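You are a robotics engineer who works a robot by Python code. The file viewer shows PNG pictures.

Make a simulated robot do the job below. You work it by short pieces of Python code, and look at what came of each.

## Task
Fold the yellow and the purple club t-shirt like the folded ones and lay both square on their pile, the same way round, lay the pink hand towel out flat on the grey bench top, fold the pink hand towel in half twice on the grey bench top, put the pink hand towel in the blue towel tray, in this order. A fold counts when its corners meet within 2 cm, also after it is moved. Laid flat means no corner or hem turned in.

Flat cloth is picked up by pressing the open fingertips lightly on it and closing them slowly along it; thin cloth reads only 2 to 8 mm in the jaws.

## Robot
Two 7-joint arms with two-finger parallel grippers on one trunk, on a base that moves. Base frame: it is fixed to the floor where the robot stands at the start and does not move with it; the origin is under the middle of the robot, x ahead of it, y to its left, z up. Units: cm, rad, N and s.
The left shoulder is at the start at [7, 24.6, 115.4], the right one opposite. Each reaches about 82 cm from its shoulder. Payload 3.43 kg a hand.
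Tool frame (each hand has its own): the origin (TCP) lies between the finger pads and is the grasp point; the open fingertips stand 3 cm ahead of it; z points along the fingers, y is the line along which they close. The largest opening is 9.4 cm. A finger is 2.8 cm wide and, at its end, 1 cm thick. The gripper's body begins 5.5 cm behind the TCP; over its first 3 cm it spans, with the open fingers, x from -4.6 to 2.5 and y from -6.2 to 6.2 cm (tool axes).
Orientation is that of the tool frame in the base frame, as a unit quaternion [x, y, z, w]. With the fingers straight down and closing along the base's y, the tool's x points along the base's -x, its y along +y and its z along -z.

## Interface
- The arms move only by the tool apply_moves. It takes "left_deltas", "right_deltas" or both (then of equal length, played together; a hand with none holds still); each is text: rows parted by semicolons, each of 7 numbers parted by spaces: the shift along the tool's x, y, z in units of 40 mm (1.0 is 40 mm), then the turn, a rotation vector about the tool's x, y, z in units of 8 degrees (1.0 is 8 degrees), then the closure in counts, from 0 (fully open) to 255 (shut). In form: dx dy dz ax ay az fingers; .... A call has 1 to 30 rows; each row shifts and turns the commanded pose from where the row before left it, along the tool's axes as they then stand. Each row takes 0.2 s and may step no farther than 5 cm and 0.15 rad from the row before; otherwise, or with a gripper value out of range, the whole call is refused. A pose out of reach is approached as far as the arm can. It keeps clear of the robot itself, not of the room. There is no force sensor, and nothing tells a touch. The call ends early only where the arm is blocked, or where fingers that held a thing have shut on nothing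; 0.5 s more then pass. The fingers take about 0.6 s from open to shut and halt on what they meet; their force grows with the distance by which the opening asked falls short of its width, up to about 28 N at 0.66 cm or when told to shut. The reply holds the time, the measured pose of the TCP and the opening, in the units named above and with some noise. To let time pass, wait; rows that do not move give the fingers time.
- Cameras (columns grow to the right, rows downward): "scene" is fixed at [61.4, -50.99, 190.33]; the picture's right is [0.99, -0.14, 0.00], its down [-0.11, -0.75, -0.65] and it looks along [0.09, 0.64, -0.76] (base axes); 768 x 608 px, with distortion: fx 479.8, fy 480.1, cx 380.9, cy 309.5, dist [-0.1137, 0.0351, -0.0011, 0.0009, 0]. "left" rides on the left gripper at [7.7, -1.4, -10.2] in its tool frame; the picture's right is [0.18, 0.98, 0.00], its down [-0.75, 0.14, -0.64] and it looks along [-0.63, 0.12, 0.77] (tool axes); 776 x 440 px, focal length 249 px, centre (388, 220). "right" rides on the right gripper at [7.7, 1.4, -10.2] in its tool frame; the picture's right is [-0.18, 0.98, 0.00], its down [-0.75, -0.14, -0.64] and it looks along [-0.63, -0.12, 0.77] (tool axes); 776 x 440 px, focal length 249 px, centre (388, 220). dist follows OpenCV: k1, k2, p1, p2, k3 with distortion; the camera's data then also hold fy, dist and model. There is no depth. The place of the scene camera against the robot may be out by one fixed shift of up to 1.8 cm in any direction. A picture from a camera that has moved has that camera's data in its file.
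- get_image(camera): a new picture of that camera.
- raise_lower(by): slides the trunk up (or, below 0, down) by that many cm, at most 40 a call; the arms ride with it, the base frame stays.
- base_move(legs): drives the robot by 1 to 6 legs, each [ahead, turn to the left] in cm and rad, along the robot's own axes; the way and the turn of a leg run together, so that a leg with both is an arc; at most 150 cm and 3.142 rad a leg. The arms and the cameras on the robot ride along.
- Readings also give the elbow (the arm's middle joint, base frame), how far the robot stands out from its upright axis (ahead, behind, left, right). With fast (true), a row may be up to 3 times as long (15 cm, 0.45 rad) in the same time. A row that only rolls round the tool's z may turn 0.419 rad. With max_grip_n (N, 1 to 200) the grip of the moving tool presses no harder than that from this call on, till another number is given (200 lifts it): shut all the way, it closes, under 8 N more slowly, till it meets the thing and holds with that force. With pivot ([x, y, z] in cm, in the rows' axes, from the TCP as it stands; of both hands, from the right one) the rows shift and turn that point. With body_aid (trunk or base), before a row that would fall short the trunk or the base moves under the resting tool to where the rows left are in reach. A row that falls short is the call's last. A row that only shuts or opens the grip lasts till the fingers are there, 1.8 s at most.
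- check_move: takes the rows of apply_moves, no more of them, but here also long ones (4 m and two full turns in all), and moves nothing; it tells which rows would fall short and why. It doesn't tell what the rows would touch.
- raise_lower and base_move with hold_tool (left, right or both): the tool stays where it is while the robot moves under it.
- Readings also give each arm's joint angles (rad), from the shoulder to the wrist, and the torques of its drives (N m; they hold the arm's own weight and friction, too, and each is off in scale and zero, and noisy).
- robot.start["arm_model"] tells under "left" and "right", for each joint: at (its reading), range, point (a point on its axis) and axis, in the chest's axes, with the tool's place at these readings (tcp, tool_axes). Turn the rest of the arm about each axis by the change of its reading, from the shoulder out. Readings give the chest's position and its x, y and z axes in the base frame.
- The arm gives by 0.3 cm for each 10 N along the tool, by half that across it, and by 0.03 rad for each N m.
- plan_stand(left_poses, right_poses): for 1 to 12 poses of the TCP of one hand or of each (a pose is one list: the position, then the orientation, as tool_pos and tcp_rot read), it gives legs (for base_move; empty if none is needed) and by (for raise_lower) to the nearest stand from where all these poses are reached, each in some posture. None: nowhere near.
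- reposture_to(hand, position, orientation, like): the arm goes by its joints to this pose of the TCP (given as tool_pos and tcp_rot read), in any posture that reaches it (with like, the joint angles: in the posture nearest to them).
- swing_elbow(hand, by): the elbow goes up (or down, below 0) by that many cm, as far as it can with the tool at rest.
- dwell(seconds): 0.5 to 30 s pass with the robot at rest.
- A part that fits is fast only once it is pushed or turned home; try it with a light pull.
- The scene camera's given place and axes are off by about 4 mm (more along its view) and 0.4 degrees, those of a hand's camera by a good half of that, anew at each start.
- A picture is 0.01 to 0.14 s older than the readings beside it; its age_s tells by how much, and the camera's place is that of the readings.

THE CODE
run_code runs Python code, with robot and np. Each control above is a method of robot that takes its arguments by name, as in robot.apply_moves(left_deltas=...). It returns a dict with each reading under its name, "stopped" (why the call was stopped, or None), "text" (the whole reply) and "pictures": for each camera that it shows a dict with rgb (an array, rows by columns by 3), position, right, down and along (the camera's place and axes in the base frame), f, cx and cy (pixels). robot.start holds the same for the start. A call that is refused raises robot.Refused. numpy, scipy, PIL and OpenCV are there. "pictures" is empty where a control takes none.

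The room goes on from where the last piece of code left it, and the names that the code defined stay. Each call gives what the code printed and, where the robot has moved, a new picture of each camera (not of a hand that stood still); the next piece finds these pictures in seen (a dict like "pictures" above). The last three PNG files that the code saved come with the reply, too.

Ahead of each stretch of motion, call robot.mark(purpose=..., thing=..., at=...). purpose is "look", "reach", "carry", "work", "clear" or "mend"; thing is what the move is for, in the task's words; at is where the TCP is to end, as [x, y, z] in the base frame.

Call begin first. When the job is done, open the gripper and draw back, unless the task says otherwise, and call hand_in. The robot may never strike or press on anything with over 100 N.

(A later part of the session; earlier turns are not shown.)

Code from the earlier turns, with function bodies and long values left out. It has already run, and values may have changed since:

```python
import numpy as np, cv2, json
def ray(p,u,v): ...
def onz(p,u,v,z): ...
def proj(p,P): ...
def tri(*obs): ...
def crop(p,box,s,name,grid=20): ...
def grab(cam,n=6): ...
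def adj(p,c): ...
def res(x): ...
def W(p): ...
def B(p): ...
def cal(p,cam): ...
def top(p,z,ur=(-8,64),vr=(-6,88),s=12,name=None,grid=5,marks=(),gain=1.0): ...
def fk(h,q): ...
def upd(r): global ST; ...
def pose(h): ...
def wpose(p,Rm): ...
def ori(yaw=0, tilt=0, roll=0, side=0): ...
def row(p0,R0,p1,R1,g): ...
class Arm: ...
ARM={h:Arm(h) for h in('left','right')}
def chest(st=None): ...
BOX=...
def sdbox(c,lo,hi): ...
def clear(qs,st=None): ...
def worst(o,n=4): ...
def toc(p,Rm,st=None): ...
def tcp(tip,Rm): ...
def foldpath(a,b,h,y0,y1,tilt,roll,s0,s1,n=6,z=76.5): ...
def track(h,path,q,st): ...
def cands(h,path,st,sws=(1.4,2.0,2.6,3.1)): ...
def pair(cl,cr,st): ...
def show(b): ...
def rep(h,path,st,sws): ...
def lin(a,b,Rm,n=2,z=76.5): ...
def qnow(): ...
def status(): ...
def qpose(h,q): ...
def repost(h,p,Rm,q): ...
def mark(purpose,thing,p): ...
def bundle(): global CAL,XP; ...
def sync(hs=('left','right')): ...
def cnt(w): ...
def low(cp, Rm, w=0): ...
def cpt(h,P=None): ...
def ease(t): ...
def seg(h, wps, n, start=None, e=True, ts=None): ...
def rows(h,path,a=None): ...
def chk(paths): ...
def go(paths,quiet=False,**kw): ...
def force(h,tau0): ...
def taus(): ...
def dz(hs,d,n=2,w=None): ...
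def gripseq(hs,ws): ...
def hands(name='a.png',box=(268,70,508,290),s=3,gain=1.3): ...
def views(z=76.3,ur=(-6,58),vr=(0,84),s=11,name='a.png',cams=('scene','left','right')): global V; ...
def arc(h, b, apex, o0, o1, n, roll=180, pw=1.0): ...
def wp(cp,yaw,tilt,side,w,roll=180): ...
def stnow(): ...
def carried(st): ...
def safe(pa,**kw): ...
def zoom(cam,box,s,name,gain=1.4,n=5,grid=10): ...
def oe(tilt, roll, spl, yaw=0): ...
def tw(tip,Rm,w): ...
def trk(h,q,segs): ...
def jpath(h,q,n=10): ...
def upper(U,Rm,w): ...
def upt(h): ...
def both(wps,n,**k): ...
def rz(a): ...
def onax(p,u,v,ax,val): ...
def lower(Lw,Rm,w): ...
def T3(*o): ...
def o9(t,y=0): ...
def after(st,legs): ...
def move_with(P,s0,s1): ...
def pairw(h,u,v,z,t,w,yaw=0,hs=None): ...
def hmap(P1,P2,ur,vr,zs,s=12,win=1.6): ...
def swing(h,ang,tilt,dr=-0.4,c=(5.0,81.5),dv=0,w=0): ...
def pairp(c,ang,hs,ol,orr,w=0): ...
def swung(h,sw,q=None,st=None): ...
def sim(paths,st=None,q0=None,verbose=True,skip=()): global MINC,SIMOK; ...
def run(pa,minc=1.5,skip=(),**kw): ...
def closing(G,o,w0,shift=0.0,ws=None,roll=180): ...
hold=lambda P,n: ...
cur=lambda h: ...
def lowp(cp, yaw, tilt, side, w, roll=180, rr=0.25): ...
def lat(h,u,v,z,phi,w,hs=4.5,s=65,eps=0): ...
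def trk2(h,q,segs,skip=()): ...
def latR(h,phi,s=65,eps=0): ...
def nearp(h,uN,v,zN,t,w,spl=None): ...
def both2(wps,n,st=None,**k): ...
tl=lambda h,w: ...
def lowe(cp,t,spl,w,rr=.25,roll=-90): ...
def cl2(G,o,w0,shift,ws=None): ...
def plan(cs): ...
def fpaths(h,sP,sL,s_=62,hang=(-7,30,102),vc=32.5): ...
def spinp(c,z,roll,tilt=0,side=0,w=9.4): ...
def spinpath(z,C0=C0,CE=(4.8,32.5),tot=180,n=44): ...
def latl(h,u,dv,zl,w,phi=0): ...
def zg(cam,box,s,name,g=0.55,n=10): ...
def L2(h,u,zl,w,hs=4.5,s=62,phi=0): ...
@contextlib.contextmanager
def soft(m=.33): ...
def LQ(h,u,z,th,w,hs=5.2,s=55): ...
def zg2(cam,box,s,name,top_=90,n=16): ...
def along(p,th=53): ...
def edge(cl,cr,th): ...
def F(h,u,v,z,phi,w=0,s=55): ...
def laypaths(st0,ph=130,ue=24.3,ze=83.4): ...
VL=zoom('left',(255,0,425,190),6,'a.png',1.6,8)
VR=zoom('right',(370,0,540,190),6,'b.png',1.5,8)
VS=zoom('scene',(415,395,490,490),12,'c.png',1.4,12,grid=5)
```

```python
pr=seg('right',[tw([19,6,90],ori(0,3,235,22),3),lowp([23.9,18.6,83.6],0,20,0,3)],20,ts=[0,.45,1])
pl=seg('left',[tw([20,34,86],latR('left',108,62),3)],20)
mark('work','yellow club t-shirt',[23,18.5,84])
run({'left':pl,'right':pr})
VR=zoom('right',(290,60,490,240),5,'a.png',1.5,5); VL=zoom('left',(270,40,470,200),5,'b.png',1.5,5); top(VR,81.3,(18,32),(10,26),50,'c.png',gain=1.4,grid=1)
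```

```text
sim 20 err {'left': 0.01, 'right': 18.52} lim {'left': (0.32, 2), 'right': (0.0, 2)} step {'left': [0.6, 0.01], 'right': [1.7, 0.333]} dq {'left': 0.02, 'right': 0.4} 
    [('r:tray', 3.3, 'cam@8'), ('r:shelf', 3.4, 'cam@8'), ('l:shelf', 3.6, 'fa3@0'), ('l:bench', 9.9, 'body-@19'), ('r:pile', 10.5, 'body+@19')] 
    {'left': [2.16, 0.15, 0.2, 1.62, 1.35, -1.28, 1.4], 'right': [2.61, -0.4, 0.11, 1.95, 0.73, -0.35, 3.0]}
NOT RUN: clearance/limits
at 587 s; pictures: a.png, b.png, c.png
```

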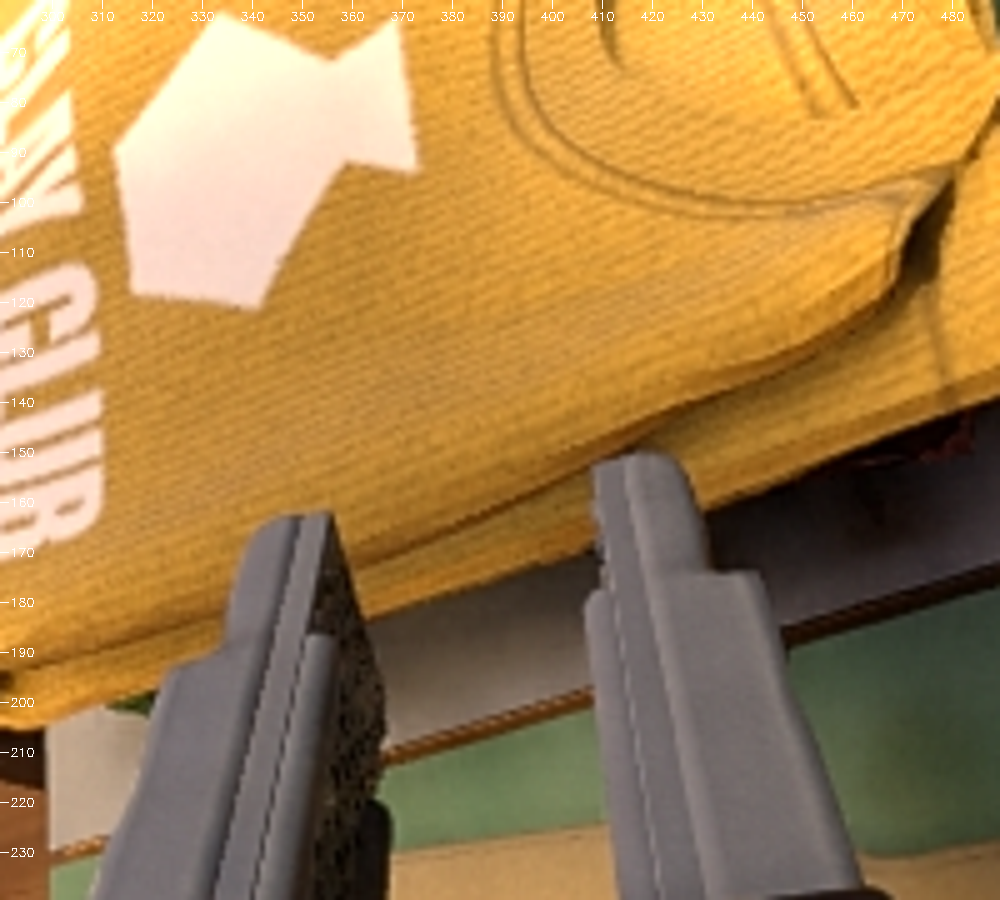

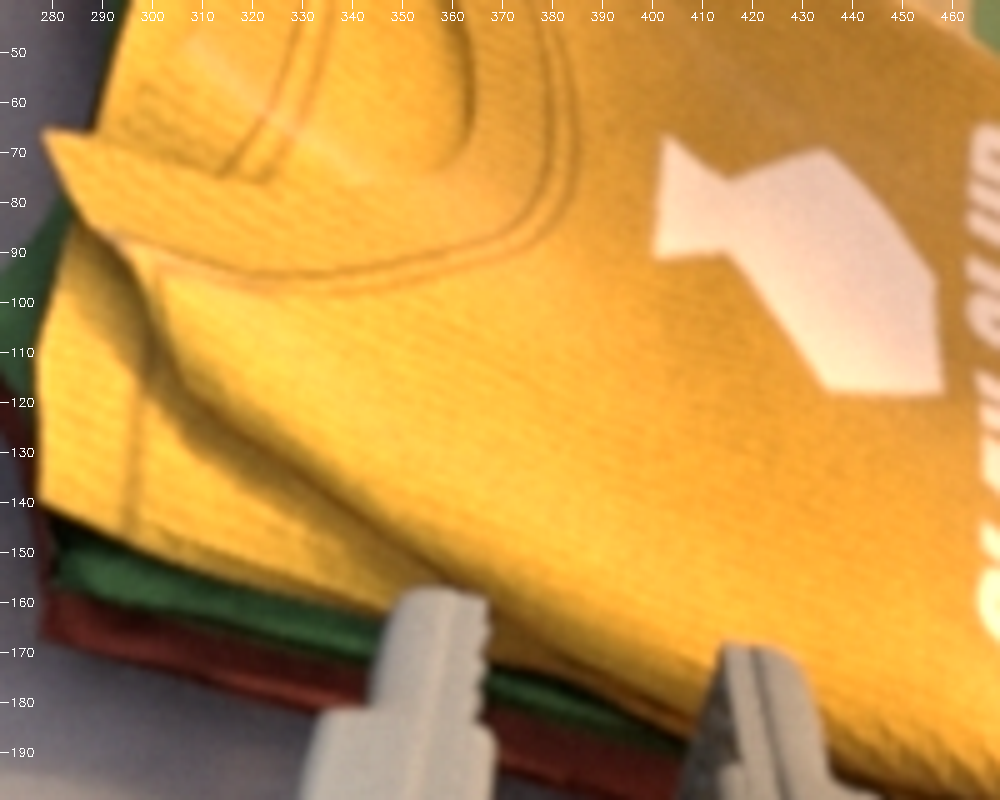

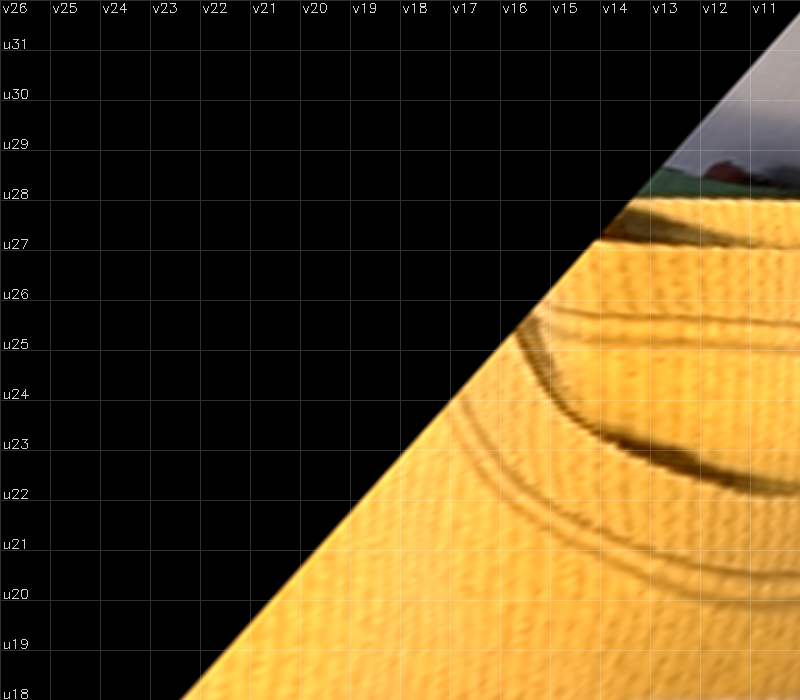

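```python
for side in(0,12):
    pr=seg('right',[tw([20,6,89],ori(0,3,135,28),3),lowp([23.9,18.6,83.6],0,20,side,3)],20,ts=[0,.45,1])
    q1=sim({'left':pl,'right':pr})
    p2=seg('right',[lowp([23.9,18.6,80.8],0,20,side,3),lowp([24.5,21.9,82],0,20,side,0),lowp([24,12,86],0,20,side/2,3),lowp([24,4.5,80.6],0,20,0,3),lowp([25,1.6,81.5],0,20,0,3)],24,start=pr[-1]); sim({'right':p2},None,q1)
```

```text
sim 20 err {'left': 0.01, 'right': 0.58} lim {'left': (0.32, 2), 'right': (0.0, 2)} step {'left': [0.6, 0.01], 'right': [1.7, 0.11]} dq {'left': 0.02, 'right': 0.21} 
    [('r:shelf', 2.4, 'wrist@3'), ('l:shelf', 3.6, 'fa3@0'), ('r:tray', 5.1, 'cam@8'), ('l:bench', 9.9, 'body-@19'), ('r:pile', 10.5, 'body+@19')] 
    {'left': [2.16, 0.15, 0.2, 1.62, 1.35, -1.28, 1.4], 'right': [2.61, -0.4, 0.11, 1.95, 0.73, -0.35, 3.0]}
sim 24 err {'right': 1.58} lim {'right': (0.0, 2)} step {'right': [2.1, 0]} dq {'right': 0.05} 
    [('r:shelf', 4.3, 'cam@12'), ('r:tray', 6.0, 'cam@12'), ('l:shelf', 6.8, 'fa3@0'), ('r:pile', 7.7, 'body+@19'), ('l:bench', 9.9, 'body-@0')] 
    {'right': [2.49, 0.0, -0.14, 1.94, 0.58, -0.27, 2.63]}
sim 20 err {'left': 0.01, 'right': 0} lim {'left': (0.32, 2), 'right': (0.0, 2)} step {'left': [0.6, 0.01], 'right': [1.6, 0.11]} dq {'left': 0.02, 'right': 0.11} 
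    [('r:shelf', 2.4, 'wrist@3'), ('l:shelf', 3.6, 'fa3@0'), ('r:tray', 5.1, 'cam@8'), ('l:bench', 9.9, 'body-@19'), ('r:pile', 10.3, 'body+@19')] 
    {'left': [2.16, 0.15, 0.2, 1.62, 1.35, -1.28, 1.4], 'right': [2.6, -0.4, 0.01, 1.97, 1.36, -0.52, 2.51]}
sim 24 err {'right': 0.01} lim {'right': (0.0, 2)} step {'right': [2.0, 0.017]} dq {'right': 0.1} 
    [('r:shelf', 4.3, 'cam@12'), ('r:tray', 5.9, 'cam@12'), ('l:shelf', 6.8, 'fa3@0'), ('r:pile', 7.6, 'body+@3'), ('l:bench', 9.9, 'body-@0')] 
    {'right': [2.46, -0.15, -0.23, 1.94, 1.07, -0.38, 2.3]}
at 587 s; pictures: none, as the robot has not moved
```

```python
pr=seg('right',[tw([12,-2,93],latR('right',88,55),3)],8)
pl=seg('left',[tw([19,35,87],latR('left',106,62),3)],8)
q1=sim({'left':pl,'right':pr})
P=lowp([21,16,88],0,22,0,3)
def jp2(h,qs,q,n=12,st=None):
    qs=dict(qs); q0=qs[h].copy(); Wd={}
    for t in np.linspace(0,1,n+1):
        qs[h]=q0*(1-t)+q*t
        for k,v in clear(qs,st).items():
            if (k[0]==h[0] or k=='arms') and (k not in Wd or v[0]<Wd[k][0]): Wd[k]=(v[0],v[1]+'@%.1f'%t)
    print('  jp',worst(Wd,4),[(lambda p,Rm:(p+3*Rm[:,2]).round(0).tolist())(*qpose(h,q0*(1-t)+q*t)) for t in(.25,.5,.75)])
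    return min(v[0] for v in Wd.values())
for sw in(1.3,1.6,1.9):
    for q in ARM['right'].sols(*toc(P[0],P[1]),sw): print(sw,q.round(2)); jp2('right',q1,q)
```

```text
sim 8 err {'left': 0, 'right': 0} lim {'left': (0.34, 2), 'right': (0.19, 1)} step {'left': [1.8, 0.028], 'right': [1.9, 0.071]} dq {'left': 0.06, 'right': 0.11} 
    [('l:shelf', 3.8, 'fa3@0'), ('r:shelf', 3.9, 'wrist@0'), ('l:bench', 11.1, 'body-@7'), ('l:tray', 11.2, 'cam@0'), ('r:tray', 11.3, 'cam@1')] 
    {'left': [2.23, 0.18, 0.18, 1.69, 1.35, -1.26, 1.34], 'right': [2.78, 0.62, -0.46, 1.83, 0.91, -1.54, 1.15]}
1.3 [1.11 0.82 2.08 2.1  0.3  2.11 0.39]
  jp [('r:shelf', 4.3, 'cam@0.9'), ('r:pile', 4.6, 'body-@0.4'), ('r:tray', 6.0, 'cam@0.9'), ('r:bench', 8.7, 'body-@0.4')] [[22.0, 15.0, 84.0], [26.0, 26.0, 83.0], [27.0, 25.0, 87.0]]
1.3 [ 1.11  0.82  2.08  2.1  -1.4  -2.11 -1.31]
  jp [('r:pile', 3.7, 'body-@0.5'), ('r:shelf', 4.8, 'cam@1.0'), ('r:tray', 6.4, 'cam@1.0'), ('r:bench', 7.8, 'body-@0.5')] [[1.0, 8.0, 86.0], [-1.0, 12.0, 82.0], [8.0, 17.0, 81.0]]
1.6 [1.51 0.9  1.65 2.1  0.64 1.8  0.66]
  jp [('r:shelf', 4.4, 'cam@0.9'), ('r:tray', 6.1, 'cam@0.9'), ('r:pile', 7.0, 'body-@0.4'), ('r:bench', 11.1, 'body-@0.4')] [[23.0, 12.0, 86.0], [28.0, 20.0, 84.0], [27.0, 21.0, 86.0]]
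1.6 [ 1.51  0.9   1.65  2.1  -1.38 -1.8  -1.36]
  jp [('r:shelf', 4.8, 'cam@1.0'), ('r:pile', 4.9, 'body-@0.5'), ('r:tray', 6.4, 'cam@1.0'), ('r:bench', 9.0, 'body-@0.5')] [[3.0, 6.0, 86.0], [2.0, 9.0, 82.0], [9.0, 13.0, 81.0]]
1.9 [1.94 0.86 1.2  2.1  0.93 1.49 0.86]
  jp [('r:shelf', 4.0, 'cam@0.8'), ('r:tray', 5.7, 'cam@0.8'), ('r:pile', 9.8, 'body-@0.5'), ('r:bench', 13.9, 'body-@0.5')] [[24.0, 8.0, 89.0], [29.0, 15.0, 87.0], [28.0, 17.0, 87.0]]
1.9 [ 1.94  0.86  1.2   2.11 -1.35 -1.49 -1.42]
  jp [('r:shelf', 4.8, 'cam@1.0'), ('r:tray', 6.4, 'cam@1.0'), ('r:pile', 6.8, 'body-@0.5'), ('r:bench', 10.9, 'body-@0.5')] [[5.0, 4.0, 87.0], [5.0, 6.0, 83.0], [11.0, 10.0, 82.0]]
at 587 s; pictures: none, as the robot has not moved
```

```python
mark('clear','yellow club t-shirt',pr[-1][0])
run({'left':pl,'right':pr},quiet=True)
P=lowp([15,14,92],0,15,0,3); q=[q for q in ARM['right'].sols(*toc(P[0],P[1]),1.8) if q[5]>0][0]; print(q.round(2))
if jp2('right',qnow(),q)>4:
    mark('reach','yellow club t-shirt',[23,18.5,84])
    repost('right',P[0],P[1],q); sync(['right'])
    pr=seg('right',[lowp([23.9,18.7,83.6],0,22,0,3)],8); run({'right':pr})
    VR=zoom('right',(290,60,490,240),5,'a.png',1.5,5); VL=zoom('left',(270,40,470,200),5,'b.png',1.5,5); top(VR,81.3,(18,32),(10,26),50,'c.png',gain=1.4,grid=1)
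```

```text
sim 8 err {'left': 0, 'right': 0} lim {'left': (0.34, 2), 'right': (0.19, 1)} step {'left': [1.8, 0.028], 'right': [1.9, 0.071]} dq {'left': 0.06, 'right': 0.11} 
    [('l:shelf', 3.8, 'fa3@0'), ('r:shelf', 3.9, 'wrist@0'), ('l:bench', 11.1, 'body-@7'), ('l:tray', 11.2, 'cam@0'), ('r:tray', 11.3, 'cam@1')] 
    {'left': [2.23, 0.18, 0.18, 1.69, 1.35, -1.26, 1.34], 'right': [2.78, 0.62, -0.46, 1.83, 0.91, -1.54, 1.15]}
[1.95 1.   1.36 2.23 1.02 1.74 0.7 ]
  jp [('r:shelf', 3.3, 'cam@0.7'), ('r:tray', 5.0, 'cam@0.7'), ('r:pile', 10.8, 'body-@0.3'), ('r:bench', 14.9, 'body-@0.3')] [[24.0, 10.0, 89.0], [28.0, 16.0, 89.0], [25.0, 17.0, 89.0]]
at 589 s; pictures: scene, right, left
```

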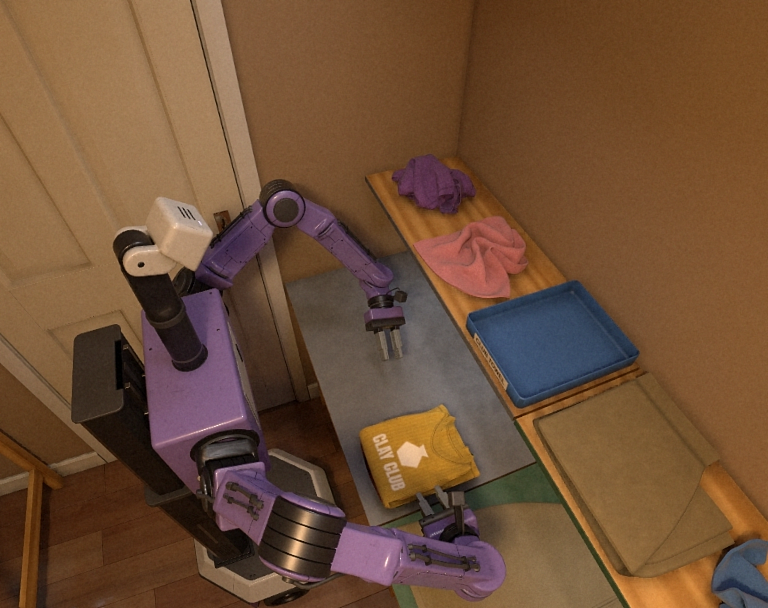

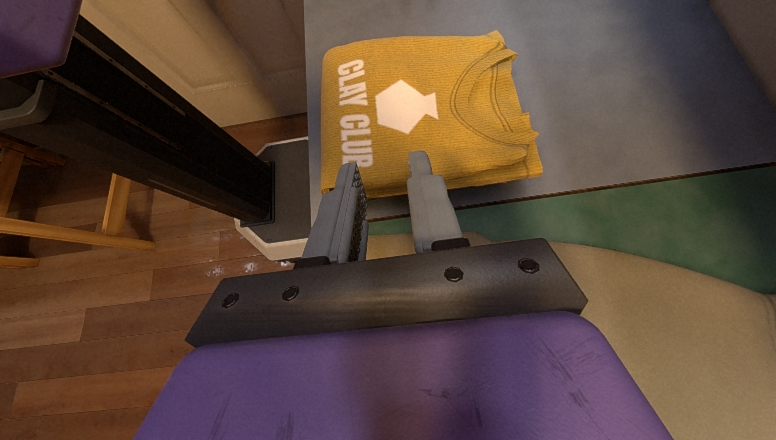

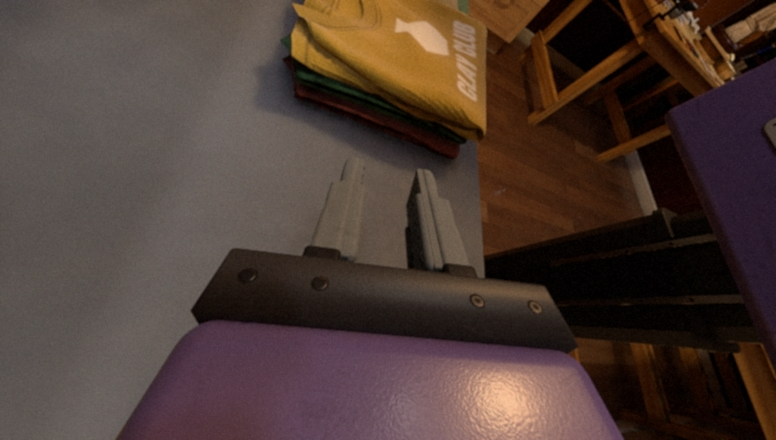

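```python
best=None
for c,t,sw in(((10,12,91),8,1.7),((11,10,90),10,1.6),((12,12,91),5,1.6)):
    P=lowp(c,0,t,0,3); q=[q for q in ARM['right'].sols(*toc(P[0],P[1]),sw) if q[5]>0][0]; print(c,q.round(2)); m=jp2('right',qnow(),q)
    if best is None or m>best[0]: best=(m,P,q)
m,P,q=best
if m>5:
    mark('reach','yellow club t-shirt',[23,18.5,84])
    repost('right',P[0],P[1],q); sync(['right'])
    pr=seg('right',[lowp([23.9,18.7,83.6],0,22,0,3)],9); run({'right':pr})
    VR=zoom('right',(290,60,490,240),5,'a.png',1.5,5); VL=zoom('left',(270,0,470,160),5,'b.png',1.5,5); top(VR,81.3,(18,32),(10,26),50,'c.png',gain=1.4,grid=1)
```

```text
(10, 12, 91) [1.83 1.13 1.48 2.34 1.02 1.88 0.62]
  jp [('r:shelf', 5.8, 'cam@0.6'), ('r:tray', 7.5, 'cam@0.6'), ('r:pile', 9.6, 'body+@0.4'), ('r:bench', 13.7, 'body+@0.4')] [[23.0, 11.0, 89.0], [26.0, 17.0, 87.0], [21.0, 17.0, 88.0]]
(11, 10, 90) [1.65 1.2  1.63 2.35 0.9  1.92 0.54]
  jp [('r:shelf', 6.7, 'cam@0.7'), ('r:tray', 8.4, 'cam@0.7'), ('r:pile', 8.4, 'body+@0.4'), ('r:bench', 12.5, 'body+@0.4')] [[22.0, 12.0, 87.0], [25.0, 18.0, 86.0], [22.0, 17.0, 87.0]]
(12, 12, 91) [1.63 1.07 1.67 2.22 0.94 2.01 0.5 ]
  jp [('r:shelf', 5.0, 'cam@0.8'), ('r:tray', 6.7, 'cam@0.8'), ('r:pile', 8.8, 'body-@0.4'), ('r:bench', 12.9, 'body-@0.4')] [[24.0, 11.0, 88.0], [28.0, 18.0, 86.0], [23.0, 17.0, 87.0]]
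sim 9 err {'right': 0} lim {'right': (0.18, 4)} step {'right': [2.4, 0.031]} dq {'right': 0.06} 
    [('r:shelf', 6.5, 'cam@6'), ('l:shelf', 7.1, 'fa3@0'), ('r:tray', 8.2, 'cam@6'), ('r:pile', 10.6, 'body+@8'), ('l:bench', 11.1, 'body-@0')] 
    {'right': [1.53, 0.76, 1.51, 1.95, 0.65, 1.64, 0.76]}
err {'right': ([0.03, 0.01, 0.06], 0.007)}
t 595.9 stopped None chest [-29.4  31.  108. ] 0.5
  left tip [19.   34.98 87.  ] z [-0.13 -0.88 -0.46] grip 2.95 q [ 2.23  0.17  0.18  1.7   1.34 -1.26  1.34] sw 2.9 elb [  2.  60. 123.]
  right tip [23.93 18.73 84.11] z [ 0.37  0.   -0.93] grip 2.88 q [1.52 0.77 1.52 1.95 0.66 1.64 0.76] sw 1.67 elb [  1. -11. 107.]
   [('r:shelf', 6.6, 'cam'), ('l:shelf', 7.1, 'fa3'), ('r:tray', 8.3, 'cam'), ('r:pile', 10.6, 'body+'), ('l:bench', 11.2, 'body-')]
at 596 s; pictures: scene, right, a.png, b.png, c.png
```

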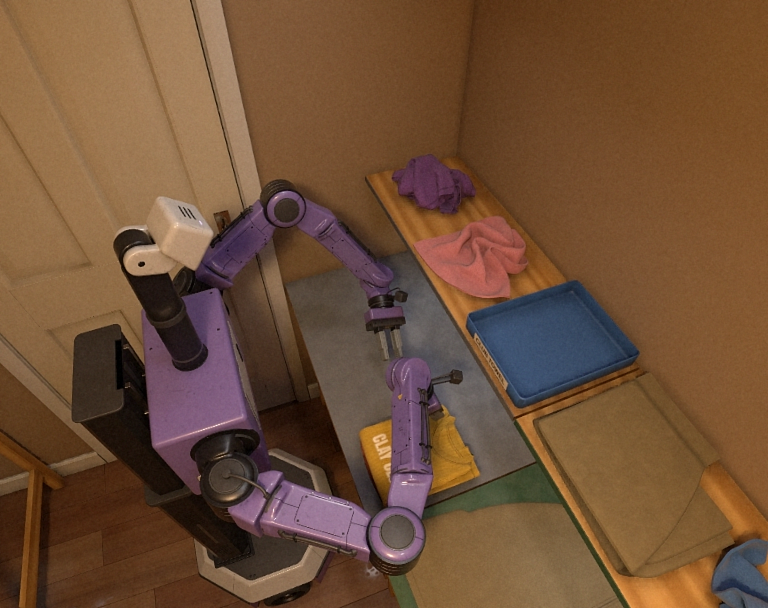

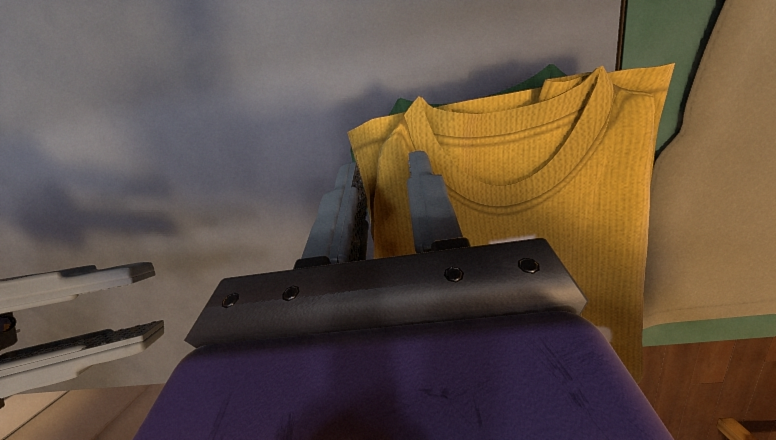

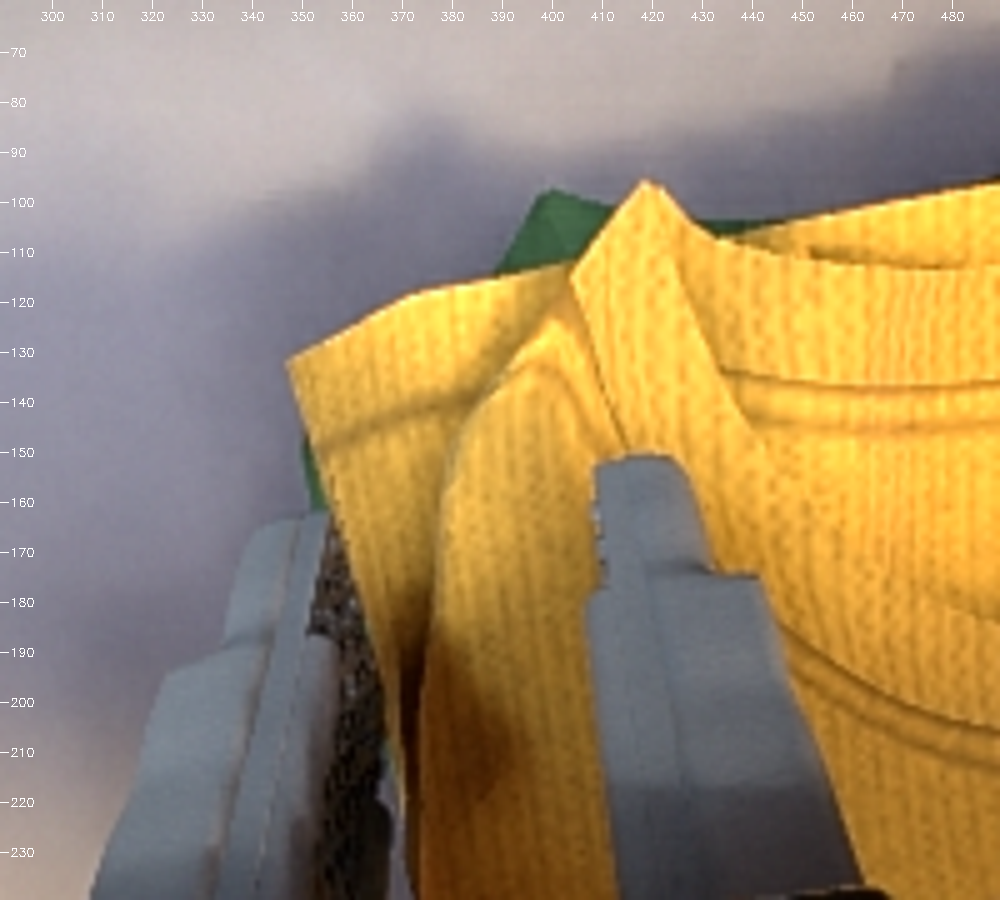

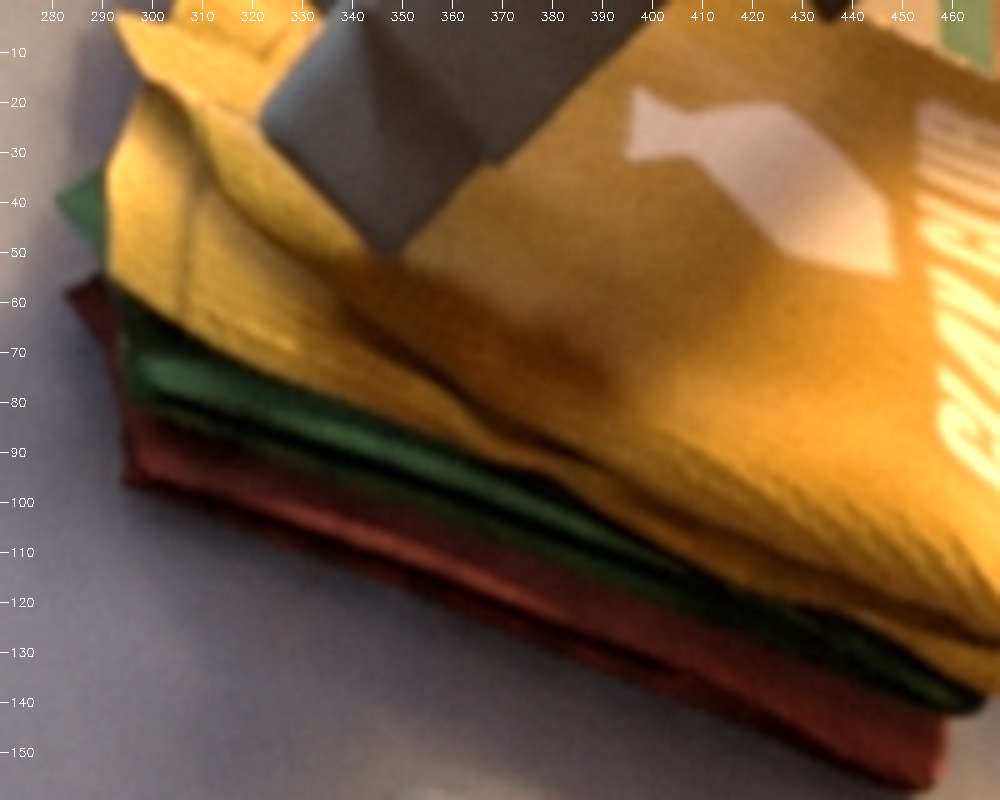

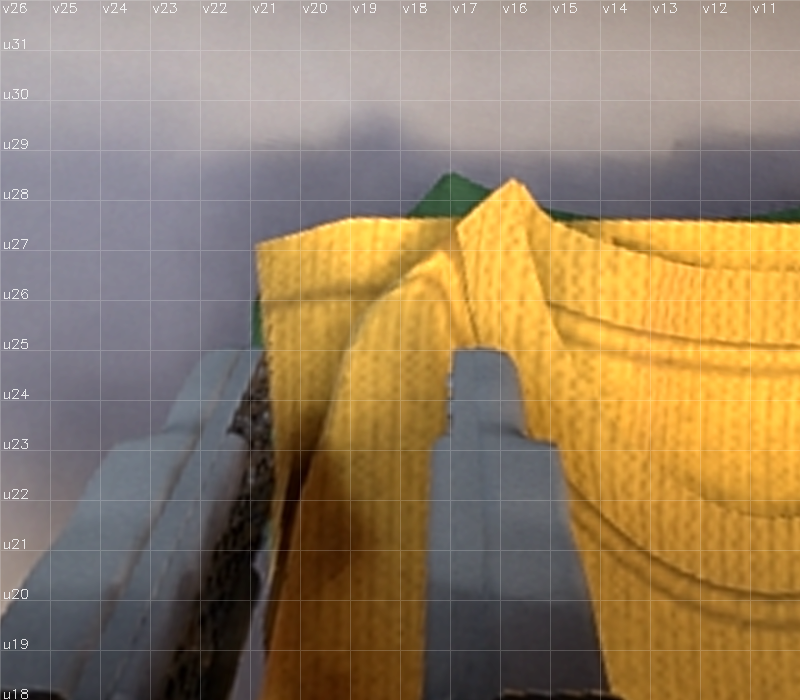

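```python
status()
```

```text
t 595.9 stopped None chest [-29.4  31.  108. ] 0.5
  left tip [19.   34.98 87.  ] z [-0.13 -0.88 -0.46] grip 2.95 q [ 2.23  0.17  0.18  1.7   1.34 -1.26  1.34] sw 2.9 elb [  2.  60. 123.]
  right tip [23.93 18.73 84.11] z [ 0.37  0.   -0.93] grip 2.88 q [1.52 0.77 1.52 1.95 0.66 1.64 0.76] sw 1.67 elb [  1. -11. 107.]
   [('r:shelf', 6.6, 'cam'), ('l:shelf', 7.1, 'fa3'), ('r:tray', 8.3, 'cam'), ('r:pile', 10.6, 'body+'), ('l:bench', 11.2, 'body-')]
at 596 s; pictures: none, as the robot has not moved
```

```python
ps=zoom('scene',(0,0,768,608),1.5,'s.png',1.2,5,0)
pr=zoom('right',(100,0,700,440),2,'r.png',1.3,5,0)
top(ps,81.5,(0,34),(-4,26),28,'t.png',gain=1.4);
```

```text
at 596 s; pictures: s.png, r.png, t.png
```

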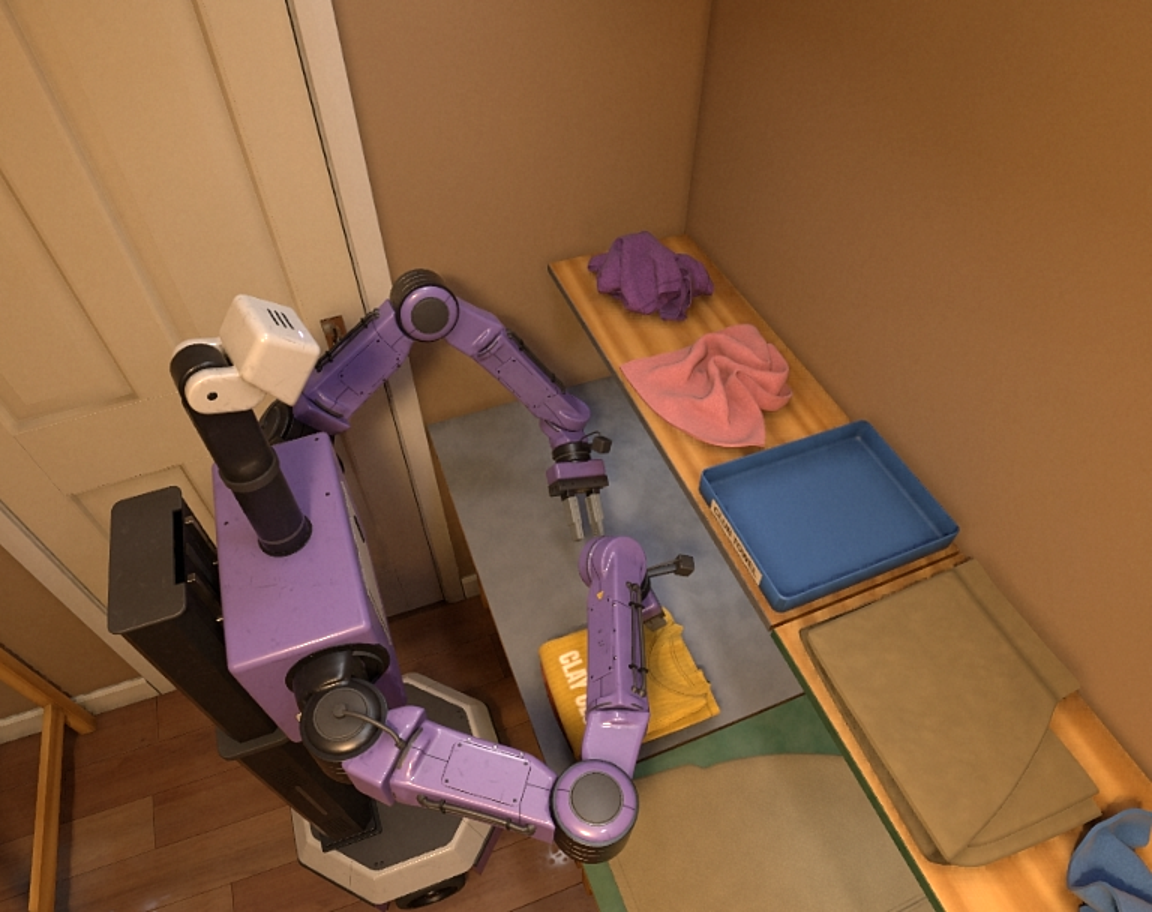

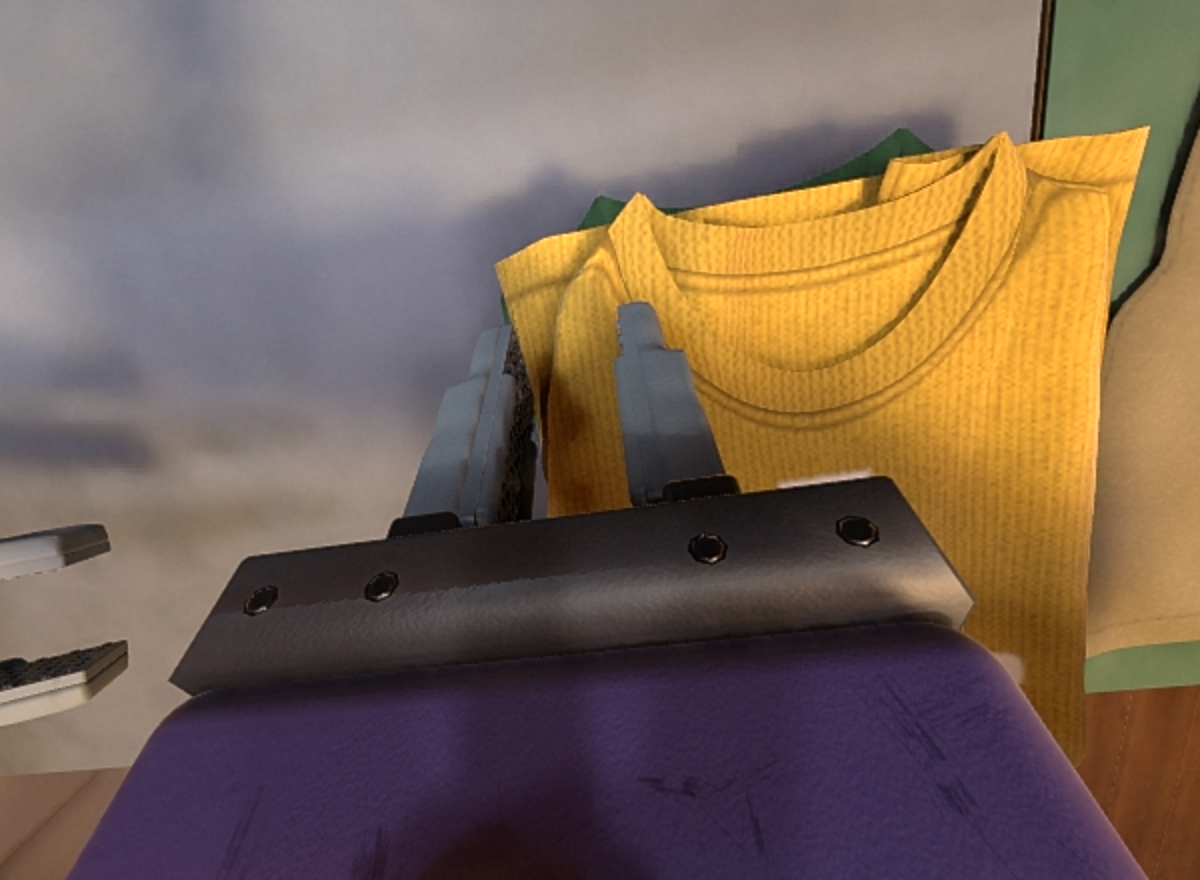

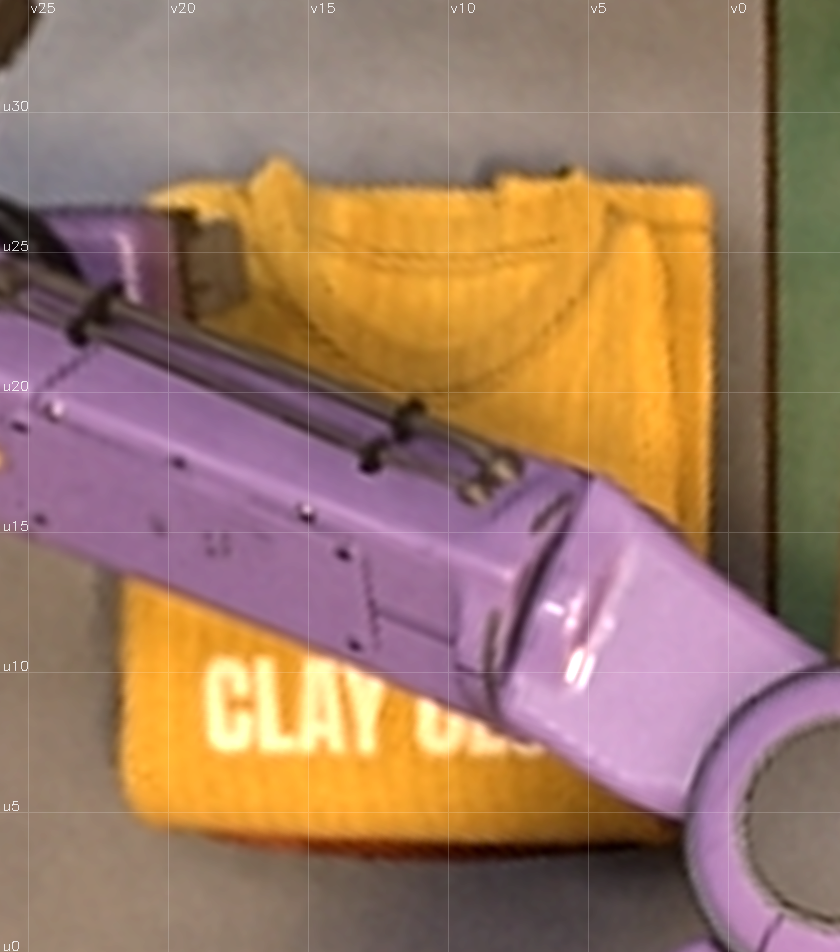

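```python
pl=zoom('left',(300,60,520,260),5,'l.png',1.5,6,10)
pr=zoom('right',(330,70,490,290),5,'r.png',1.4,6,10)
print(B(pl['position']),B(pr['position']))
print(BOX)
```

```text
[23.87236305 42.83927097 99.36899569] [26.15011304 16.96905584 99.28474611]
{'bench': ([0, -200, 71], [60, 82, 75.9]), 'shelf': ([29, -200, 107.6], [60, 82, 109.8]), 'wall': ([-200, 82.4, 0], [100, 120, 300]), 'frame': ([-11, 80.5, 0], [-2, 90, 300]), 'handle': ([-26, 75.5, 97], [-9, 90, 107]), 'back': ([58.4, -200, 0], [90, 100, 300]), 'pile': ([4, 1.5, 70], [29, 21, 80]), 'tray': ([30, 1, 109], [58, 23, 114.5])}
at 596 s; pictures: l.png, r.png
```

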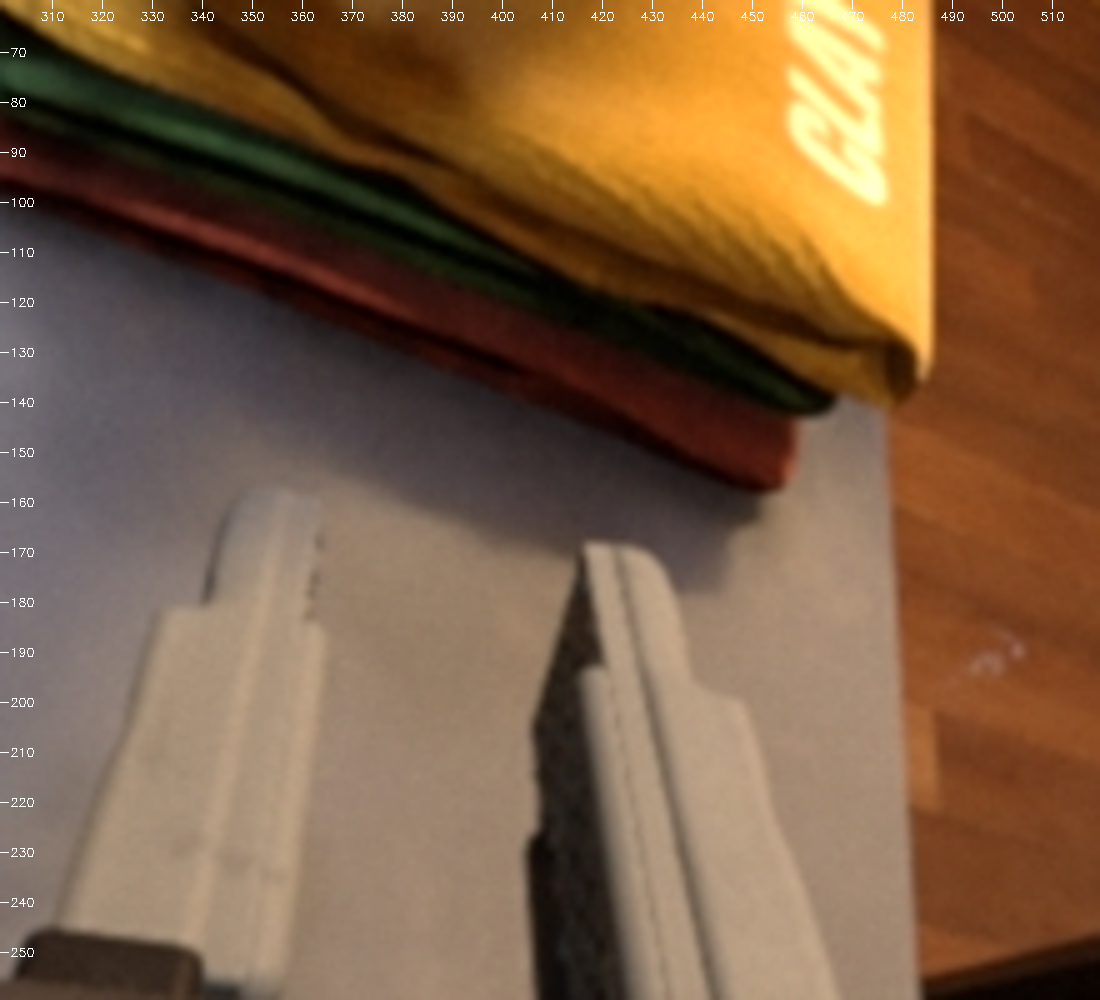

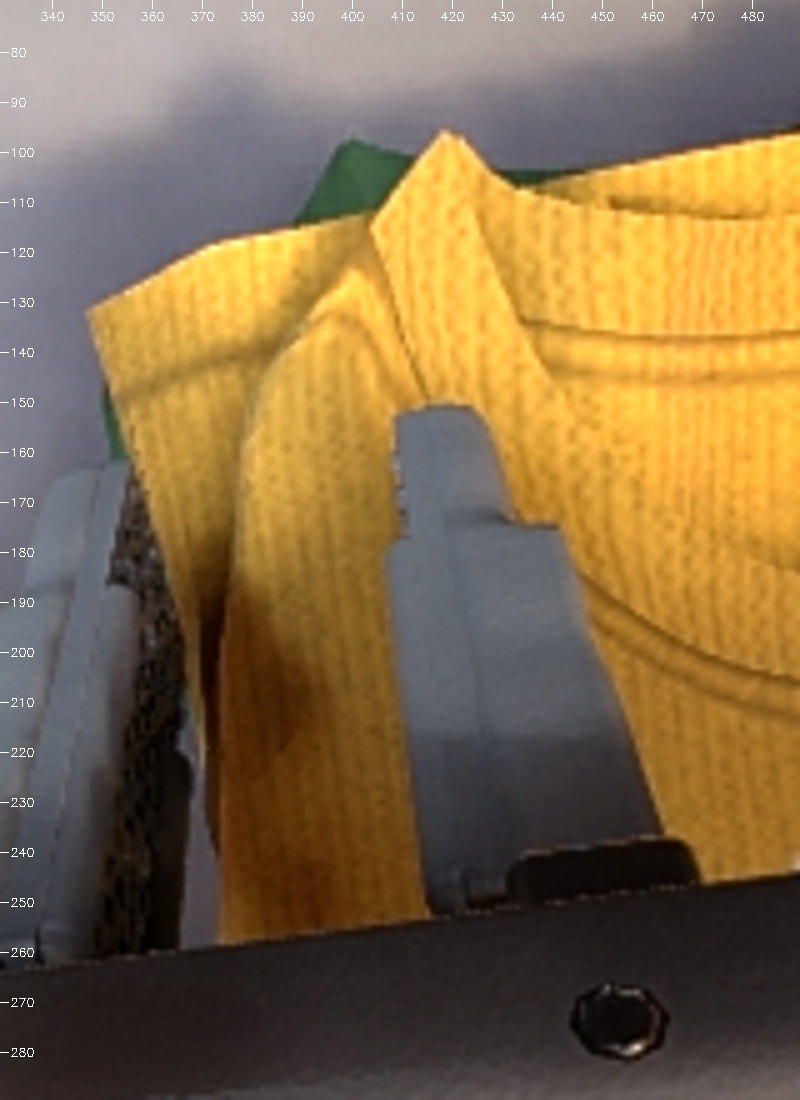

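```python
q=dict(pl); q['rgb']=np.clip(pl['rgb']*1.3,0,255).astype(np.uint8); crop(q,(200,0,400,120),6,'l.png',10)
for xy in [(347,132),(355,152),(364,180),(370,215)]:
    print('hem',xy,[onax(pr,*xy,2,z).round(2) for z in (80.3,80.9)])
for xy in [(401,123),(382,147),(377,175),(374,205),(373,250)]:
    print('crease',xy,[onax(pr,*xy,2,z).round(2) for z in (81,81.8)])
```

```text
hem (347, 132) [array([27.16, 21.09, 80.3 ]), array([27.12, 20.96, 80.9 ])]
hem (355, 152) [array([25.68, 20.82, 80.3 ]), array([25.7, 20.7, 80.9])]
hem (364, 180) [array([23.53, 20.59, 80.3 ]), array([23.61, 20.47, 80.9 ])]
hem (370, 215) [array([20.68, 20.69, 80.3 ]), array([20.86, 20.58, 80.9 ])]
crease (401, 123) [array([27.02, 17.13, 81.  ]), array([26.98, 17.12, 81.8 ])]
crease (382, 147) [array([25.7, 18.7, 81. ]), array([25.72, 18.63, 81.8 ])]
crease (377, 175) [array([23.82, 19.43, 81.  ]), array([23.92, 19.32, 81.8 ])]
crease (374, 205) [array([21.62, 20.09, 81.  ]), array([21.82, 19.96, 81.8 ])]
crease (373, 250) [array([17.92, 20.91, 81.  ]), array([18.28, 20.74, 81.8 ])]
at 596 s; pictures: l.png
```

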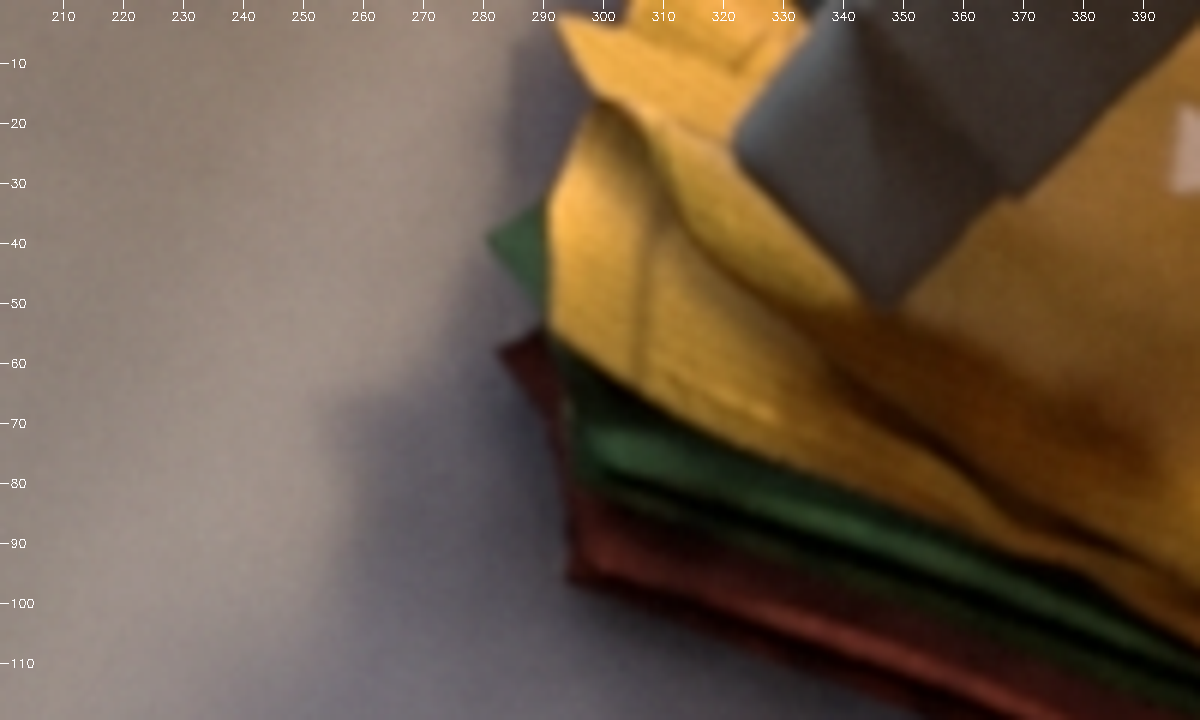

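```python
o=(-15,10,0); E=np.array([23.9,19.35,80.85]); cl=rz(-15)@np.array([0,1,0.])
G=E+cl*(0.6-1.2)
p=seg('right',[lowp(G+[0,0,1.6],*o,2.4),lowp(G,*o,2.4)],6)+hold(lowp(G,*o,2.4),1)
sim({'right':p+cl2(G,o,2.4,0.3)},skip=('pile',))
```

```text
sim 11 err {'right': 0} lim {'right': (0.59, 4)} step {'right': [1.0, 0.09]} dq {'right': 0.05} 
    [('r:shelf', 4.2, 'wrist@4'), ('r:tray', 5.8, 'wrist@4'), ('l:shelf', 7.1, 'fa3@0'), ('l:bench', 11.2, 'body-@0'), ('r:bench', 12.5, 'body-@5')] 
    {'right': [1.48, 0.65, 1.53, 1.74, 0.77, 1.76, 0.85]}
at 596 s; pictures: none, as the robot has not moved
```

```python
mark('reach','yellow t-shirt left shoulder corner',lowp(G,*o,2.4)[0])
run({'right':p},skip=('pile',))
pl=zoom('left',(240,0,440,120),6,'l.png',1.8,6,10)
pr=zoom('right',(310,90,490,290),5,'r.png',1.4,6,10)
```

```text
sim 7 err {'right': 0} lim {'right': (0.59, 4)} step {'right': [1.0, 0.09]} dq {'right': 0.05} 
    [('r:shelf', 4.2, 'wrist@4'), ('r:tray', 5.8, 'wrist@4'), ('l:shelf', 7.1, 'fa3@0'), ('l:bench', 11.2, 'body-@0'), ('r:bench', 12.5, 'body-@5')] 
    {'right': [1.48, 0.66, 1.53, 1.75, 0.77, 1.76, 0.84]}
err {'right': ([0.01, 0.04, 0.16], 0.002)}
t 597.7 stopped None chest [-29.5  31.  108. ] 0.5
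  left tip [18.98 34.99 87.01] z [-0.13 -0.88 -0.46] grip 2.95 q [ 2.23  0.18  0.18  1.7   1.34 -1.26  1.34] sw 2.89 elb [  2.  60. 123.]
  right tip [23.75 18.81 81.21] z [ 0.17 -0.05 -0.99] grip 2.3 q [1.49 0.65 1.53 1.75 0.78 1.75 0.84] sw 1.66 elb [  3.  -9. 106.]
   [('r:shelf', 4.6, 'wrist'), ('r:tray', 6.2, 'wrist'), ('l:shelf', 7.1, 'fa3'), ('r:pile', 8.6, 'body+'), ('l:bench', 11.2, 'body-')]
at 598 s; pictures: scene, right, l.png, r.png
```

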